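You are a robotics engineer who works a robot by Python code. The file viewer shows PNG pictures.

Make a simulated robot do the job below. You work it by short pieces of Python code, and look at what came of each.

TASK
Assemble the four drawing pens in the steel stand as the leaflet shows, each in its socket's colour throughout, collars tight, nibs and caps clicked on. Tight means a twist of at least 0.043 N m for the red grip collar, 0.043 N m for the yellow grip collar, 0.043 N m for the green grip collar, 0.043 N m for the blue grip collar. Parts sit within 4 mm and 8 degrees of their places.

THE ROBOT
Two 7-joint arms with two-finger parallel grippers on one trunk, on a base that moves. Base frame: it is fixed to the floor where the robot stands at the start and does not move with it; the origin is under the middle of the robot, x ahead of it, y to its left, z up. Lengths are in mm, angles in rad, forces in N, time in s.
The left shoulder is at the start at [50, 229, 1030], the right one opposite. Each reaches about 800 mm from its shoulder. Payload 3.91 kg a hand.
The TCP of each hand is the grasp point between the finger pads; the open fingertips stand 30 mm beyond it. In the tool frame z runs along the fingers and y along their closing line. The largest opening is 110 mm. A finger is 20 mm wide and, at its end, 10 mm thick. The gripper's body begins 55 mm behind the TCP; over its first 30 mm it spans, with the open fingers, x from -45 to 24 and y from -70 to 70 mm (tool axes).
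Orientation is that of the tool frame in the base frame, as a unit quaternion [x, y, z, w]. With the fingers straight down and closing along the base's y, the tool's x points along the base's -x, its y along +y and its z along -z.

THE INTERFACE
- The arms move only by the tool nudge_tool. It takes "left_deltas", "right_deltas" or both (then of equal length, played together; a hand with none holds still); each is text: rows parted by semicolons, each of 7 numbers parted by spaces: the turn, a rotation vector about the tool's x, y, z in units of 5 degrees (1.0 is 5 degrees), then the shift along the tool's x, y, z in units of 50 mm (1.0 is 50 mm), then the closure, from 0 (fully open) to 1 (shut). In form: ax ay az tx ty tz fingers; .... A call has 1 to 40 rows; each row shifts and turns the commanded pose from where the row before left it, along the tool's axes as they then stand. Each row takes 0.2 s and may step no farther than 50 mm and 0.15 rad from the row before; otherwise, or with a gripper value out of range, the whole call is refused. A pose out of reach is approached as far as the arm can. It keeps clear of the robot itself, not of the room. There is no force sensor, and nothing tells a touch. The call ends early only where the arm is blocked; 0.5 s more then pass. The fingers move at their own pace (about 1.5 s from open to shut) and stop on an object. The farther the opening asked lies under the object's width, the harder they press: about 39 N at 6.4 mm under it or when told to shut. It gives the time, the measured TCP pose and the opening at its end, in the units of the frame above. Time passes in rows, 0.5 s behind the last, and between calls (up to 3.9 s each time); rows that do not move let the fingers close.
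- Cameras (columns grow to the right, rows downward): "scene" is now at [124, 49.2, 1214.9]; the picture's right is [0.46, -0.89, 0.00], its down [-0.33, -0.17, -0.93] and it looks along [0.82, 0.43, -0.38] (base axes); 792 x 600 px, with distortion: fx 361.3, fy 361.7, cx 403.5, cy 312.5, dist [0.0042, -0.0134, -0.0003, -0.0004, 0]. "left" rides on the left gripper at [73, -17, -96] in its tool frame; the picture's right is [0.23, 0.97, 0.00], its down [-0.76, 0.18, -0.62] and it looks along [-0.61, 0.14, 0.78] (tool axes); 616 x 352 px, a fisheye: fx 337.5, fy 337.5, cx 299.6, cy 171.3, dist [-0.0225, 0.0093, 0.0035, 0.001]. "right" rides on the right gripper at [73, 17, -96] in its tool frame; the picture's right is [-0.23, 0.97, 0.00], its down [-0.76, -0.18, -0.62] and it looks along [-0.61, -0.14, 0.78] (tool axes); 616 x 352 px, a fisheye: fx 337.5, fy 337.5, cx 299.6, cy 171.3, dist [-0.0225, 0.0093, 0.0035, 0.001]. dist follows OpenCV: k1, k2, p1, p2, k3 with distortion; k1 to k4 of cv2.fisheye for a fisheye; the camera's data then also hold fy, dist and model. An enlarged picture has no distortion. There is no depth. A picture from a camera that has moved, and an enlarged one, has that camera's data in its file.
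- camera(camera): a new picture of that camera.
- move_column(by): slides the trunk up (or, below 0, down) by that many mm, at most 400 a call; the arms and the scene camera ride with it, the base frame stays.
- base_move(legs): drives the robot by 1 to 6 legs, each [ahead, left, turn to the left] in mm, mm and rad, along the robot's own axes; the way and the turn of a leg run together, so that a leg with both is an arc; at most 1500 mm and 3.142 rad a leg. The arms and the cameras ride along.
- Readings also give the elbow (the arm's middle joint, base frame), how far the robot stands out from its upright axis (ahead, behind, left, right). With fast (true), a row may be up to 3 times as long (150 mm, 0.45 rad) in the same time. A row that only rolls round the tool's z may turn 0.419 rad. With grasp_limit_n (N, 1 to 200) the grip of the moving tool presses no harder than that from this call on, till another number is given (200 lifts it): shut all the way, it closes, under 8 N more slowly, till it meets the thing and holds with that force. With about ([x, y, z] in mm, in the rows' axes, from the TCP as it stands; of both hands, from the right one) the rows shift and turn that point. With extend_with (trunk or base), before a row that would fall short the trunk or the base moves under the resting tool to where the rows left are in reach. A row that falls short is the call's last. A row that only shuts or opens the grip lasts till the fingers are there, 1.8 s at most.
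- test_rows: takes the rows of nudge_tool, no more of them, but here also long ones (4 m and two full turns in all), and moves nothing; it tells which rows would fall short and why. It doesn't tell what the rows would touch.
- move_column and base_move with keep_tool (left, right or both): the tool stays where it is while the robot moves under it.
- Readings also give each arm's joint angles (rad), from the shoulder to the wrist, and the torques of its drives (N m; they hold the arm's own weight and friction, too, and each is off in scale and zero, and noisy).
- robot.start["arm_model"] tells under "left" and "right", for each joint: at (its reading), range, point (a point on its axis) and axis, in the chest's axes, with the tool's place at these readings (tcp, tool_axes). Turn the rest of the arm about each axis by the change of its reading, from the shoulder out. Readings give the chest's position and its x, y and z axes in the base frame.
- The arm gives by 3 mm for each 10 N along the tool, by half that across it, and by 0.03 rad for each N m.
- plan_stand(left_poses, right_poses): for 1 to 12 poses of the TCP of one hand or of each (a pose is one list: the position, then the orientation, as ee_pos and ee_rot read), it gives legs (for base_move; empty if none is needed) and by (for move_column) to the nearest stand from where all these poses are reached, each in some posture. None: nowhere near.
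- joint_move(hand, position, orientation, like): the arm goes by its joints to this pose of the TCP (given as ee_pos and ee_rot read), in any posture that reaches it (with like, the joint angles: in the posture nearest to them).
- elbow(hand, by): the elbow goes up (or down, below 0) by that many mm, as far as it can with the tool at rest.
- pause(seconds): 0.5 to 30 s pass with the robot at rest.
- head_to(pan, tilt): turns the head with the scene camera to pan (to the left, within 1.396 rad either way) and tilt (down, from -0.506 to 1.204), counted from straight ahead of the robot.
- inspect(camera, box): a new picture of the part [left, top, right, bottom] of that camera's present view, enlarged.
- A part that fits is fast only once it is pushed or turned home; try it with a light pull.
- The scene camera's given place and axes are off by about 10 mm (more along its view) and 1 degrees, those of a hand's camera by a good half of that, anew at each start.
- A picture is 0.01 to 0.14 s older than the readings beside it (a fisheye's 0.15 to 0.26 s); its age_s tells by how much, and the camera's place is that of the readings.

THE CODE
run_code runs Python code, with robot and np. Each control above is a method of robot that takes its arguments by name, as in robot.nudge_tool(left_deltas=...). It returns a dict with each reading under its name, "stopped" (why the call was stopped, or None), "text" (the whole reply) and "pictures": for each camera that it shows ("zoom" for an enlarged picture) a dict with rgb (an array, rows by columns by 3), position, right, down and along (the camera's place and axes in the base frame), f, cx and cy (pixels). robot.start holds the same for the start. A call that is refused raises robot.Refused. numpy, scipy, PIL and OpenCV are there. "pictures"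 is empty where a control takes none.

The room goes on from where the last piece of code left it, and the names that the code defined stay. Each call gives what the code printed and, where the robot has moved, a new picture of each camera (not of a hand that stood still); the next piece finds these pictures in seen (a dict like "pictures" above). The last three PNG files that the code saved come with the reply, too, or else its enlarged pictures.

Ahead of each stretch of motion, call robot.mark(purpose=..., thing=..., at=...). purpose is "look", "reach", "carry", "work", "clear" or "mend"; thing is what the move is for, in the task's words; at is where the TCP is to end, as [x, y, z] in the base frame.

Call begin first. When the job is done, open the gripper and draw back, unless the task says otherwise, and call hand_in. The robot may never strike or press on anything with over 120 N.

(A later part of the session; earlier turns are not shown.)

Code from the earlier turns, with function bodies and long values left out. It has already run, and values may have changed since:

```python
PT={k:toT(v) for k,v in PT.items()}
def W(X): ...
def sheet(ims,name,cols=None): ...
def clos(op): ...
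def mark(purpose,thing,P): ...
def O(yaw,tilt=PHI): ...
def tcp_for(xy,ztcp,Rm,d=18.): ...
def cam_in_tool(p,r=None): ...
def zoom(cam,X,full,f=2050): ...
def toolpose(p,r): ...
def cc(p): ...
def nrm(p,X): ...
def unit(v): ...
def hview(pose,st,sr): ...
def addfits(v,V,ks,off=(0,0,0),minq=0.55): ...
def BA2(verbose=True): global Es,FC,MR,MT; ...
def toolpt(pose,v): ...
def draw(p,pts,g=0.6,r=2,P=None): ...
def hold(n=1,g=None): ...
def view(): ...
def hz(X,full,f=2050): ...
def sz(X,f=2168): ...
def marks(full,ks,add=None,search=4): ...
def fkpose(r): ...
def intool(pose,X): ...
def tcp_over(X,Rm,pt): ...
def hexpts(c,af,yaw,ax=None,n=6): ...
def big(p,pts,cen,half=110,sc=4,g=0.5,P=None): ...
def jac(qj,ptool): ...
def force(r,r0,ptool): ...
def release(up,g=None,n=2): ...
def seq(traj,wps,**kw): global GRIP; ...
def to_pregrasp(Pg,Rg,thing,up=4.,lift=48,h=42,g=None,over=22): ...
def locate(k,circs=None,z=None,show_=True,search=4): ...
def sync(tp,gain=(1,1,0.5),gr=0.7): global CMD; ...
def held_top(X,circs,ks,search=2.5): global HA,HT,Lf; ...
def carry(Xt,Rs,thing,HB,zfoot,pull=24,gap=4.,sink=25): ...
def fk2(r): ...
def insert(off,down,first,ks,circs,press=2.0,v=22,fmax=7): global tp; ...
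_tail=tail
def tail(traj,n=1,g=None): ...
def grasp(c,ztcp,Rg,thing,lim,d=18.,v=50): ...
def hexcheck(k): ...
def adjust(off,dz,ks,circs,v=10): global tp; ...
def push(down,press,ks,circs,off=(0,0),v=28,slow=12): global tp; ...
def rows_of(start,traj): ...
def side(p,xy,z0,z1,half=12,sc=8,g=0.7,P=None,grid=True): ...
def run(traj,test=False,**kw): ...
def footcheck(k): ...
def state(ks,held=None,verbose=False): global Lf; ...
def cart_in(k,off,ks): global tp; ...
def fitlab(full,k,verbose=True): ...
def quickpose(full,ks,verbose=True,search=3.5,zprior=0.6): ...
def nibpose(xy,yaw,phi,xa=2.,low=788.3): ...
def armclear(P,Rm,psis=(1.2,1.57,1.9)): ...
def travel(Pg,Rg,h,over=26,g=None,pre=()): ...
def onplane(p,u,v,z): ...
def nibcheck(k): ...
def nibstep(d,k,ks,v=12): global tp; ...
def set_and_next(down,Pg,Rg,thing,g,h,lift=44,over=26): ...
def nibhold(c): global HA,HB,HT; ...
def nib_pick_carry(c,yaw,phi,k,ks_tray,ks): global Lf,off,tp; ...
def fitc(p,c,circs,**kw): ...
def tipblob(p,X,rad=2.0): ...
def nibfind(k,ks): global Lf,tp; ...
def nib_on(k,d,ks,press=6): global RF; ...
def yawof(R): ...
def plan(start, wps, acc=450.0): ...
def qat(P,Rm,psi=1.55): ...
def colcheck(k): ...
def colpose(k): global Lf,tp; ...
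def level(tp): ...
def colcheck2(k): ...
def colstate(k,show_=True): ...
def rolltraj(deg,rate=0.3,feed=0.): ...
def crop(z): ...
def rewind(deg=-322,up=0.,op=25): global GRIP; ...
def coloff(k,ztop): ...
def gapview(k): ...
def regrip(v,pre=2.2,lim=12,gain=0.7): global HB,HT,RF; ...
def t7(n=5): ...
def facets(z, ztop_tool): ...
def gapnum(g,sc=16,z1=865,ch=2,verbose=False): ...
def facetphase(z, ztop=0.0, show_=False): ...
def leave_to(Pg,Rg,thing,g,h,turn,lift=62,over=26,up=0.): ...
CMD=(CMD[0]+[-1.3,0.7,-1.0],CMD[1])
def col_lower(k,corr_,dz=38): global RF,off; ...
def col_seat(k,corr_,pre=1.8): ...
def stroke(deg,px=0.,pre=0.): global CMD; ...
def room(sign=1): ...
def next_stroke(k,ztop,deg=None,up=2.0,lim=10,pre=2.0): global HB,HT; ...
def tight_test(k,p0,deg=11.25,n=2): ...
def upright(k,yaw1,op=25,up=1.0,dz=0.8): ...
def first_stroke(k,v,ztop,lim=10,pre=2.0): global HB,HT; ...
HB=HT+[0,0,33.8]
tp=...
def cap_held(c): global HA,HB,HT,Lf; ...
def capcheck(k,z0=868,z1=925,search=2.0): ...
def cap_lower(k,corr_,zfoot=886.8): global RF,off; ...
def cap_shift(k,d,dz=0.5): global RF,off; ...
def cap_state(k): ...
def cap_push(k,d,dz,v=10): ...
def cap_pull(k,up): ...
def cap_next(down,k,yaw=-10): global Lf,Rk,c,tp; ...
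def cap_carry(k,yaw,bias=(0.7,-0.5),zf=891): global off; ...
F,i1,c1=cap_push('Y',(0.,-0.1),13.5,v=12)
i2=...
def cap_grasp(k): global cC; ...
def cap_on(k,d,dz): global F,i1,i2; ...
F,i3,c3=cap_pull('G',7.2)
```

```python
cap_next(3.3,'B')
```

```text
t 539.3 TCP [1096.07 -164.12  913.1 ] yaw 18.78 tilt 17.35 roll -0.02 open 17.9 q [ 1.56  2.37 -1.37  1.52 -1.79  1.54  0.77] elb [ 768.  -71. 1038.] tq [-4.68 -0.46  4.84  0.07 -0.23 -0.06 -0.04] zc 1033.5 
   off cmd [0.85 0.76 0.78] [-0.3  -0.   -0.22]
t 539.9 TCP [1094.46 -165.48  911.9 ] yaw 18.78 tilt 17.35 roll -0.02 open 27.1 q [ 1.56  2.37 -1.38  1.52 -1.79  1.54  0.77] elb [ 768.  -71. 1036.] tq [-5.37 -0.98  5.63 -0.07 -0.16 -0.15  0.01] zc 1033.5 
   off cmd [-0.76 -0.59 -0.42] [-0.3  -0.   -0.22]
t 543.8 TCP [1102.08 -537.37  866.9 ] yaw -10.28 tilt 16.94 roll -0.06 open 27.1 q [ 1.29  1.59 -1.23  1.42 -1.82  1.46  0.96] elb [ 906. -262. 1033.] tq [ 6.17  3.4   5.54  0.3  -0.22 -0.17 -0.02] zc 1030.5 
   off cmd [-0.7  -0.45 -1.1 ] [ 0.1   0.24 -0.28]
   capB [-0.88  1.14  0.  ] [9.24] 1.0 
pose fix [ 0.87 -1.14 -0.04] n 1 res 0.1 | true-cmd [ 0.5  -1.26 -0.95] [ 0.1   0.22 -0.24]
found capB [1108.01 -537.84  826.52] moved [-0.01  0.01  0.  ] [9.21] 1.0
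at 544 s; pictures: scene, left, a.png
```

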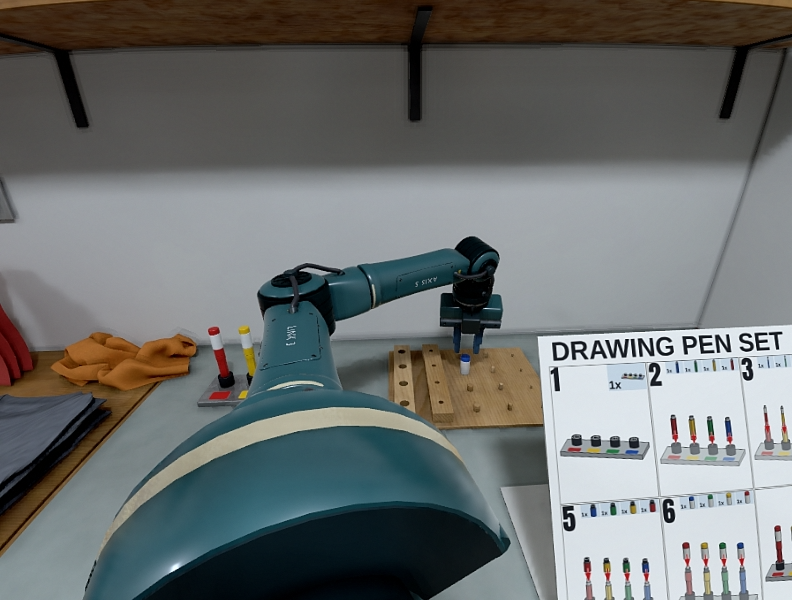

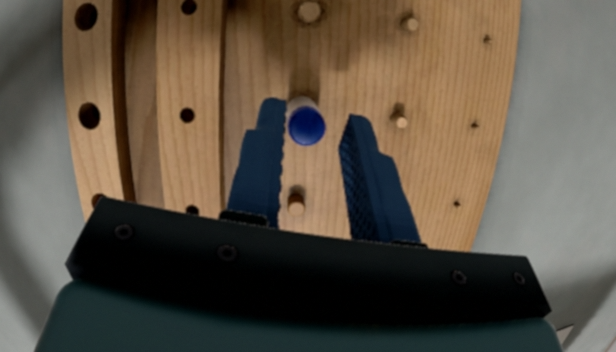

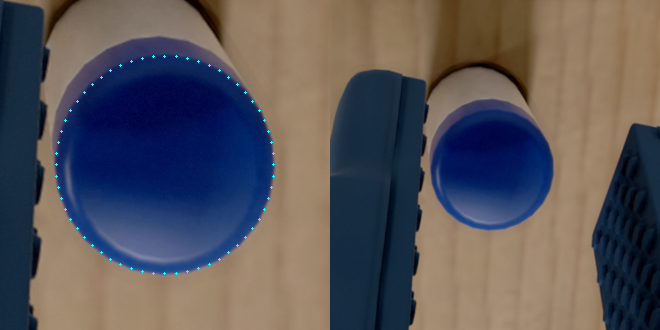

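```python
tp=(CMD[0]+(tp[0]-CMD[0])*0.6,tp[1])
cap_grasp('B')
```

```text
t 546.3 TCP [1103.07 -535.95  826.7 ] yaw -10.08 tilt 17.26 roll 0.13 open 18.1 q [ 1.21  1.6  -1.29  1.43 -1.8   1.32  1.  ] elb [ 905. -264. 1034.] tq [ 5.85  3.79  6.08 -0.18 -0.27 -0.07  0.06] zc 1030.5 
   off cmd [0.29 0.96 0.7 ] [-0.14 -0.04 -0.08]
top [-0.41  0.75  0.  ] 0.88 HT [4.13 0.21 1.63] HB [-7.75  0.07 39.82] foot fit [0.33 0.04 0.  ] 0.72
[0.51 0.81 0.84]
at 546 s; pictures: scene, left, a.png
```

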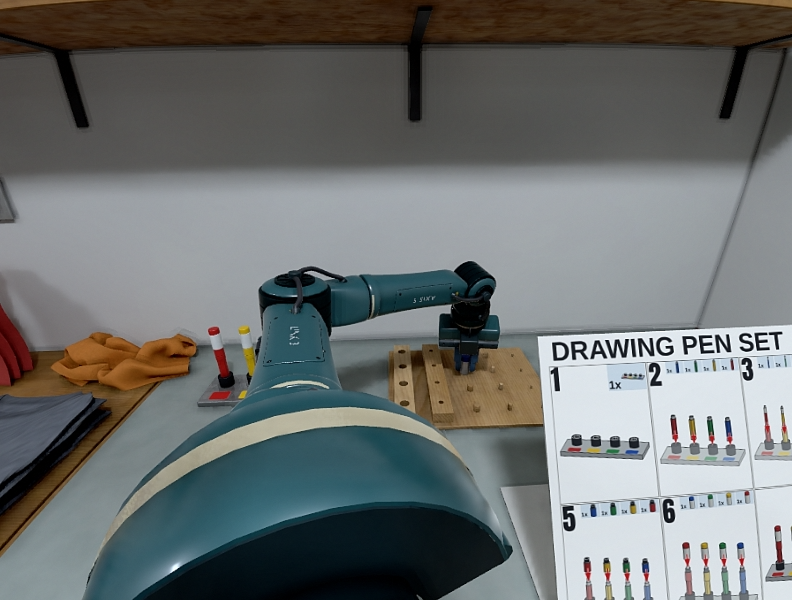

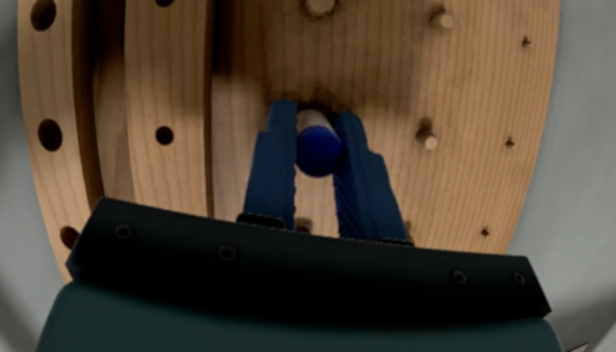

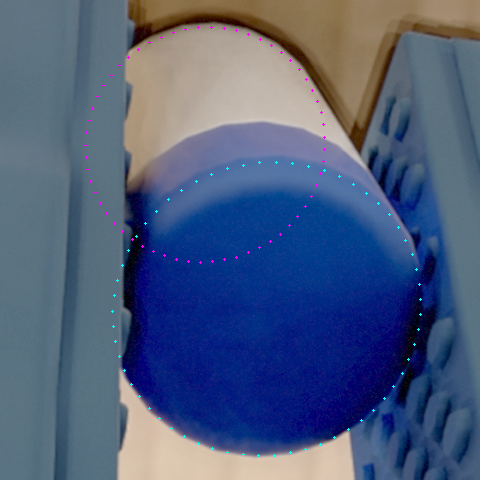

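```python
cap_carry('B',14,bias=(-0.5,-0.3),zf=892)
```

```text
t 551.0 TCP [1095.44 -220.3   936.4 ] yaw 13.81 tilt 17.39 roll 0.10 open 18.1 q [ 1.6   2.28 -1.29  1.58 -1.82  1.66  0.8 ] elb [ 792.  -85. 1029.] tq [-4.04 -1.23  5.69  0.35 -0.17 -0.17  0.02] zc 1030.3 
   off cmd [0.16 0.32 0.07] [-0.05 -0.22 -0.19]
[-0.06  0.18  0.03] [-0.11  0.24  0.  ]
foot - neck top [-0.3  -0.18 12.06] socket fit [ 0.24 -0.28] 0.68 collar fit [-1.87 -2.48] 0.33 foot fit [0.33 0.12] 0.72 => off [-0.2   0.22] [1.91 2.42]
at 551 s; pictures: scene, left, a.png
```

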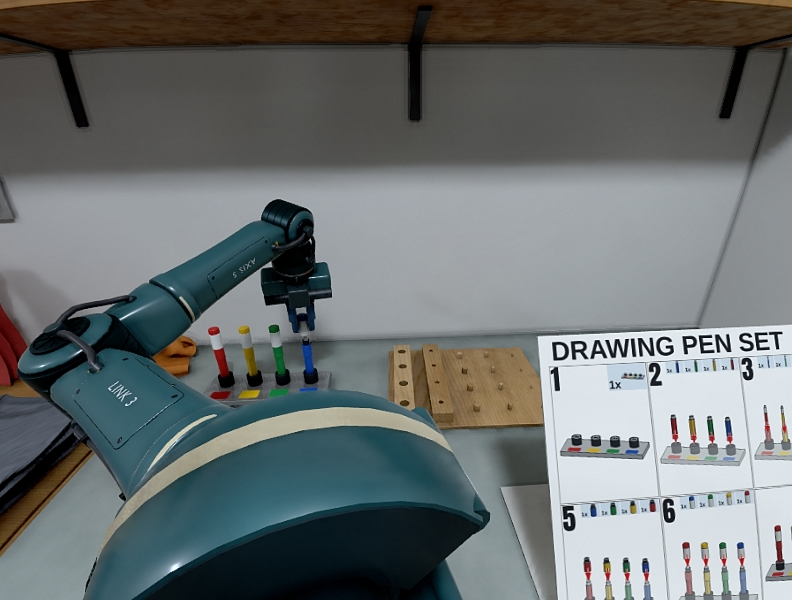

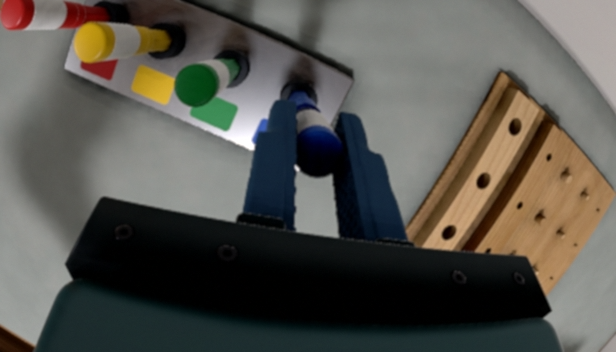

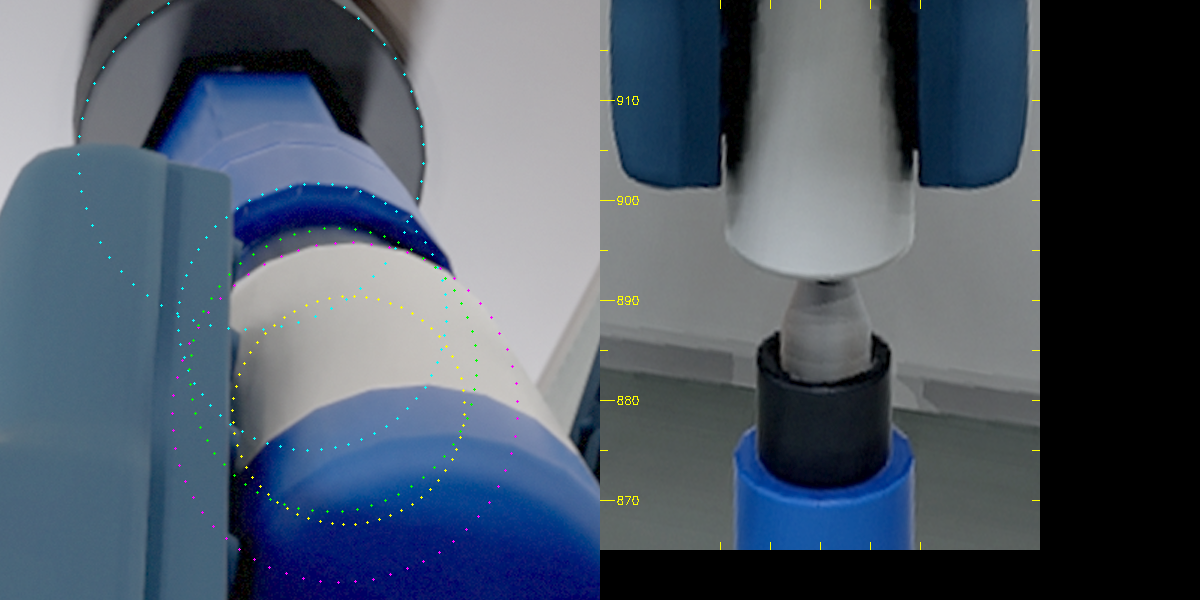

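```python
cap_lower('B',(0.1,-0.25))
```

```text
t 552.3 TCP [1095.65 -219.85  926.8 ] yaw 13.70 tilt 17.10 roll -0.14 open 18.1 q [ 1.61  2.28 -1.33  1.58 -1.81  1.64  0.8 ] elb [ 790.  -87. 1028.] tq [-3.82 -1.18  5.57  0.56 -0.19 -0.16  0.01] zc 1030.3 
   off cmd [ 0.1   0.94 -0.29] [ 0.22 -0.12 -0.3 ]
[-0.02  0.76 -0.25] [-0.18 -0.21  0.  ]
foot - neck top [-0.3   0.27  2.5 ] socket fit [0.46 0.27] 0.67 collar fit [-1.01 -1.48] 0.27 foot fit [0.36 0.2 ] 0.72 => off [-0.4  0.2] [1.07 1.95]
at 552 s; pictures: scene, left, a.png
```

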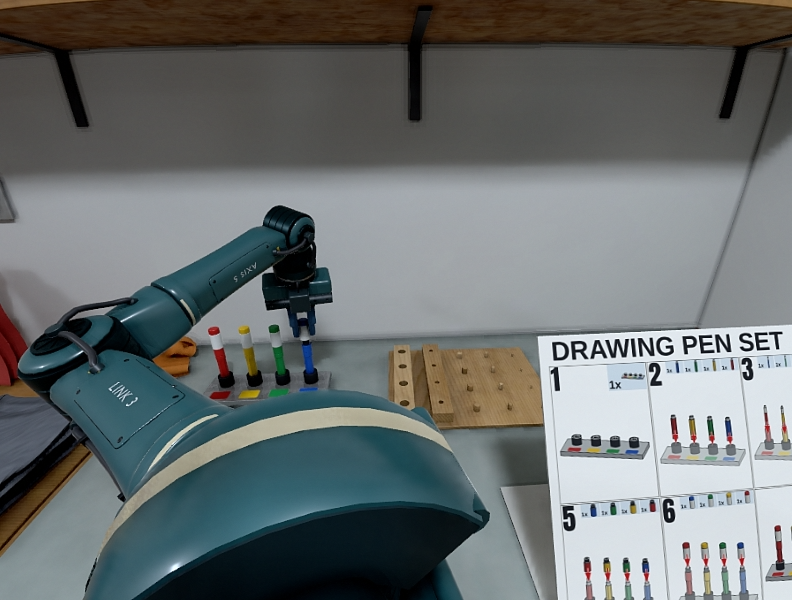

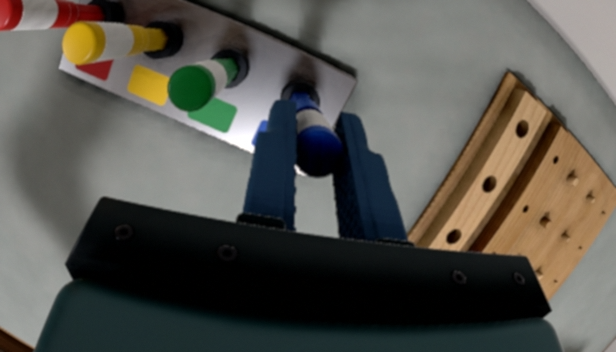

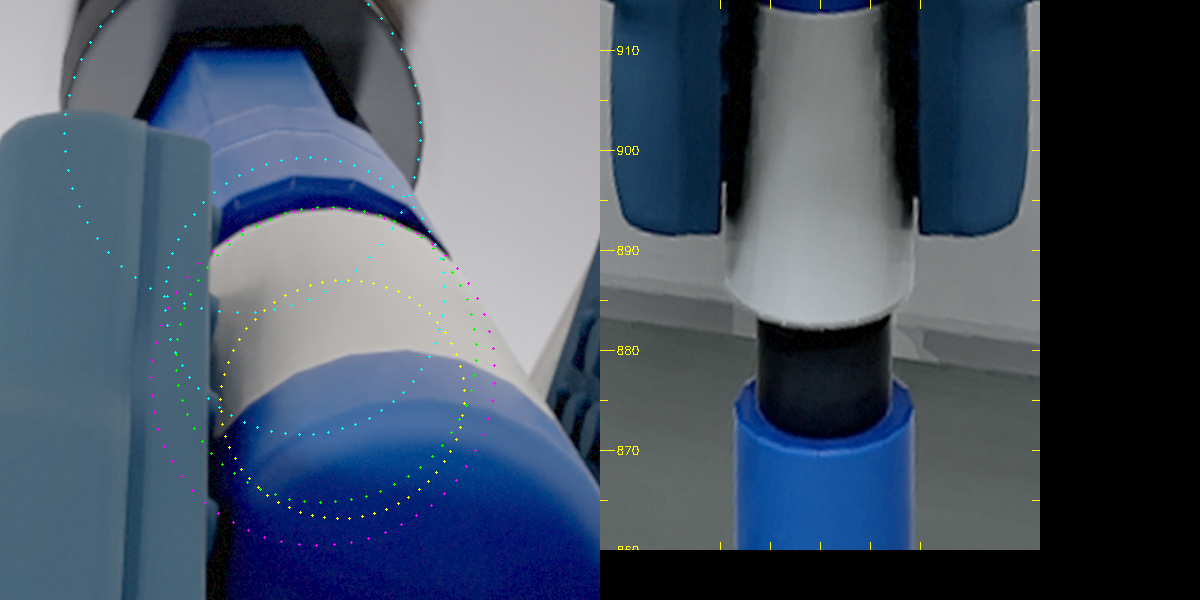

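```python
cap_on('B',(0.25,-0.2),13.2)
```

```text
t 554.2 TCP [1096.04 -219.48  915.2 ] yaw 13.70 tilt 17.10 roll -0.14 open 18.1 q [ 1.62  2.29 -1.36  1.59 -1.82  1.61  0.81] elb [ 790.  -83. 1023.] tq [-3.8  -1.09  5.78  0.44 -0.17 -0.12  0.02] zc 1030.3 
   off cmd [0.24 1.52 1.31] [ 0.22 -0.12 -0.3 ]
F [ 0.34 -0.04 -0.62] read-cmd [0.03 1.51 1.16] top slip [ 0.   -0.05  0.  ] 0.7 foot z 874.71
t 555.5 TCP [1095.32 -220.8   913.  ] yaw 13.67 tilt 17.38 roll 0.08 open 18.1 q [ 1.62  2.29 -1.37  1.59 -1.82  1.6   0.81] elb [ 790.  -83. 1023.] tq [-3.69 -1.66  2.85  0.22  0.07  0.01  0.01] zc 1029.3 
   off cmd [-0.47  0.19  3.61] [ 0.07 -0.45 -0.33]
F [-0.93  0.23  8.07] read-cmd [-0.4   0.22  3.37] top slip [ 0.02 -0.05  0.  ] 0.72 foot z 872.44
at 556 s; pictures: scene, left, a.png
```

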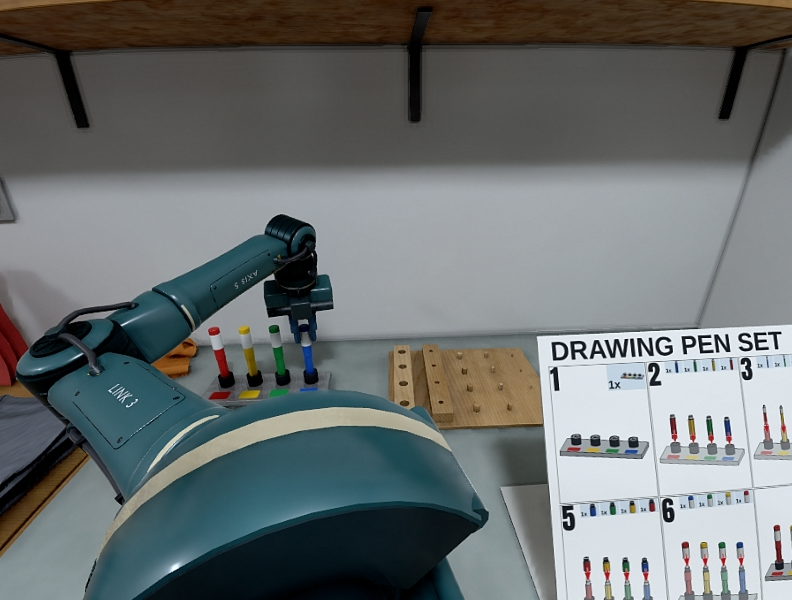

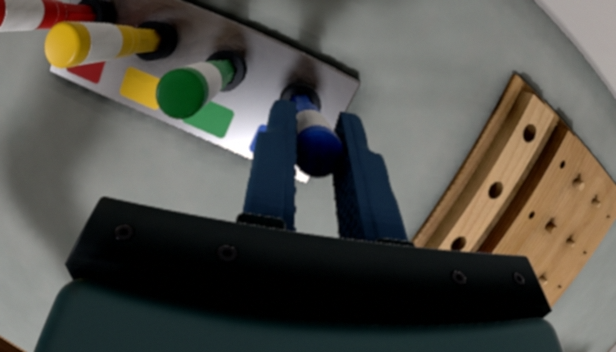

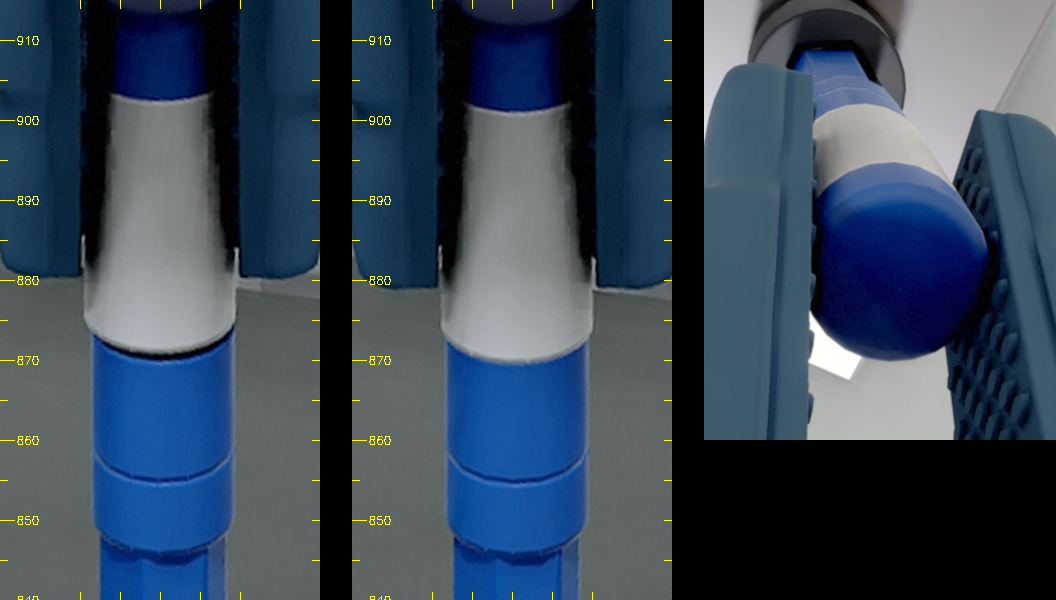

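```python
F,i3,c3=cap_pull('B',6.2);sheet([i2,i3,c3],'a.png')
```

```text
t 556.8 TCP [1095.62 -220.16  916.  ] yaw 13.79 tilt 17.05 roll -0.01 open 18.1 q [ 1.61  2.29 -1.36  1.59 -1.82  1.61  0.81] elb [ 792.  -86. 1028.] tq [-3.91 -1.39  5.53  0.54 -0.23 -0.18  0.  ] zc 1030.6 
   off cmd [-0.18  0.83  0.41] [ 0.09 -0.11 -0.21]
F [-0.23 -0.04  0.16] read-cmd [-0.73  0.82  0.43] top slip [-0.   -0.05 -0.  ] 0.72 foot z 875.68
at 557 s; pictures: scene, a.png
```

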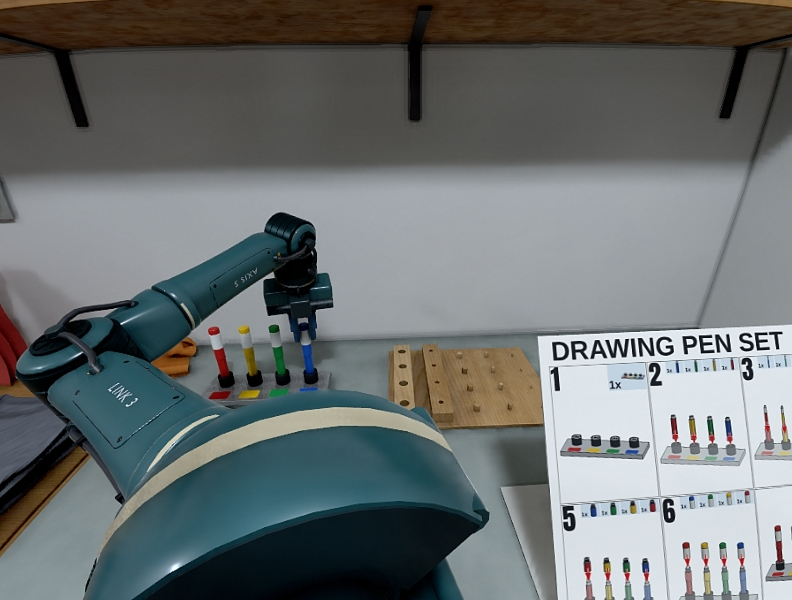

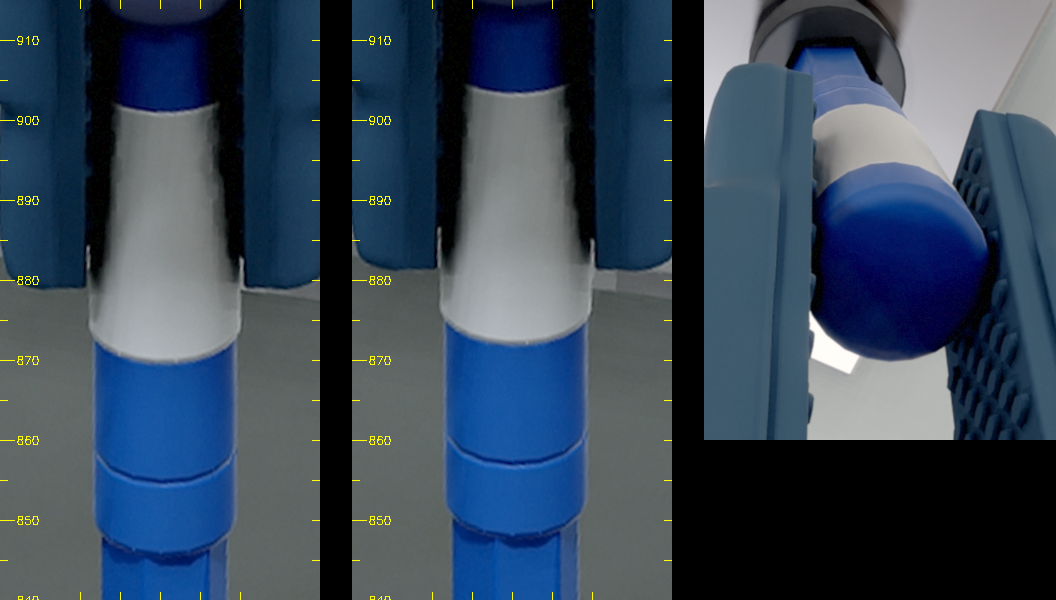

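```python
mark('work','set the pen back down in its socket',CMD[0]-[0,0,2.9])
run(_tail(plan(CMD,[dict(P=CMD[0]-[0,0,2.9],v=14)]),1))
Pe=np.array([1035.,-195.,1020.]);mark('clear','let go and draw back',Pe)
run([(CMD[0],CMD[1],clos(28))]);P0=CMD[0]
tr=tail(plan(CMD,[dict(P=P0+[0,0,42],v=130),dict(P=P0+[0,0,66],blend=20),dict(P=Pe,g=clos(80))]),1)
t=robot.test_rows(left_deltas=rows_of(CMD,tr))['text'];print(t)
if 'every row is in reach' in t: run(tr)
ims=[]
for k in 'RYGB':
    X=PT['pb'+k+'o'];zs=sz(X+[0,0,5],2400);ims.append(side(zs,X,785,925,22,6))
sheet(ims,'a.png')
```

```text
t 557.5 TCP [1095.67 -220.52  914.1 ] yaw 13.75 tilt 17.09 roll 0.24 open 18.1 q [ 1.62  2.29 -1.37  1.59 -1.82  1.6   0.81] elb [ 790.  -86. 1026.] tq [-3.58 -0.06  5.12  0.25 -0.33  0.3  -0.02] zc 1030.6 
   off cmd [-0.12  0.47  1.41] [-0.15 -0.2  -0.25]
t 558.0 TCP [1095.39 -219.94  913.6 ] yaw 13.78 tilt 17.32 roll 0.32 open 28.2 q [ 1.62  2.29 -1.37  1.59 -1.82  1.6   0.81] elb [ 784.  -86. 1024.] tq [-4.11 -1.73  5.87  0.1  -0.12 -0.06 -0.03] zc 1030.6 
   off cmd [-0.41  1.05  0.91] [-0.17 -0.44 -0.22]
every row is in reach
t 560.1 TCP [1036.21 -191.85 1019.8 ] yaw 13.89 tilt 16.96 roll 0.33 open 79.8 q [ 1.48  2.41 -1.01  1.68 -1.67  1.85  0.79] elb [ 760.  -65. 1060.] tq [-5.42 -0.11  4.82 -0.29 -0.17 -0.21  0.  ] zc 1028.9 
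   off cmd [ 1.21  3.15 -0.2 ] [-0.27 -0.09 -0.11]
at 560 s; pictures: scene, left, a.png
```

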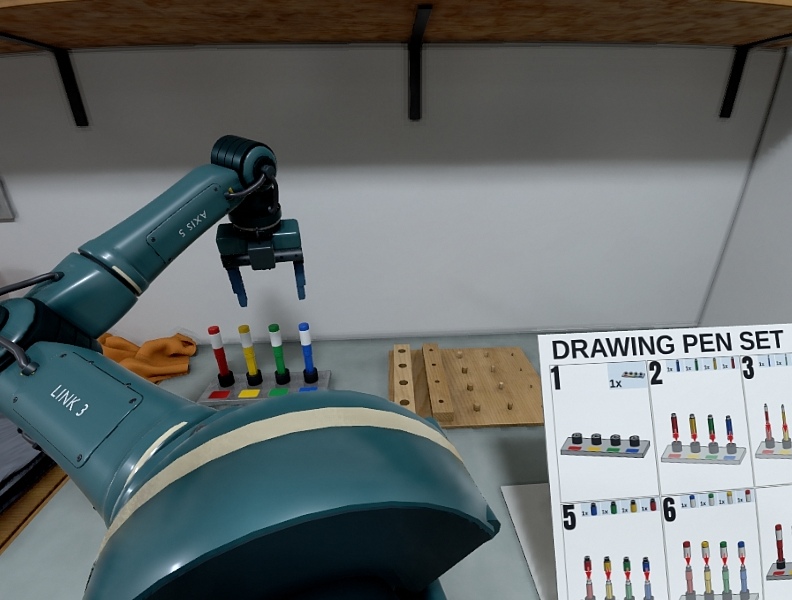

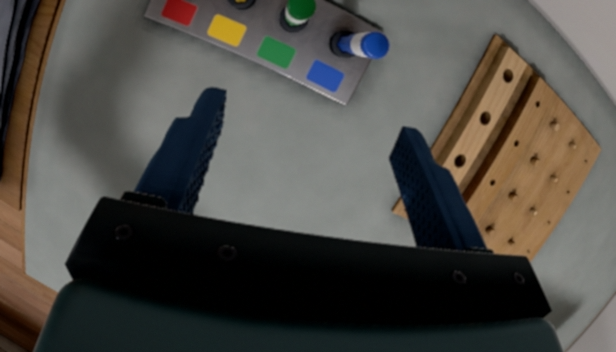

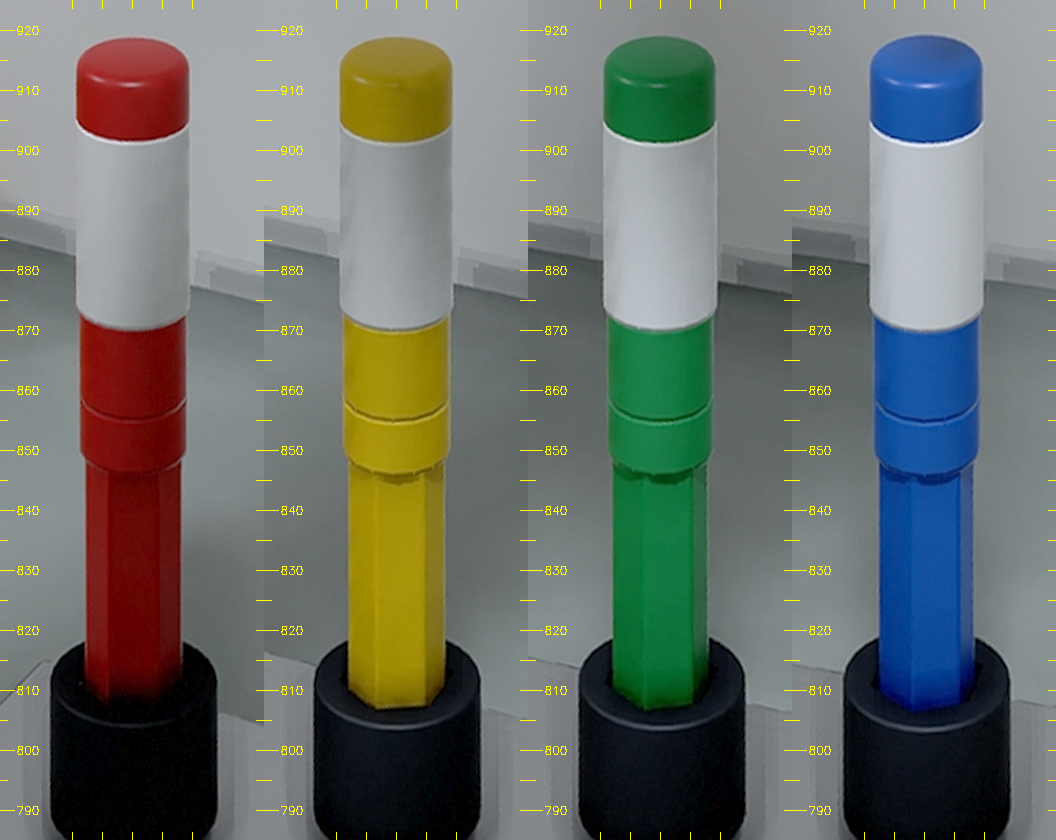

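Request:
hand_in()

```text
Handed in.
```

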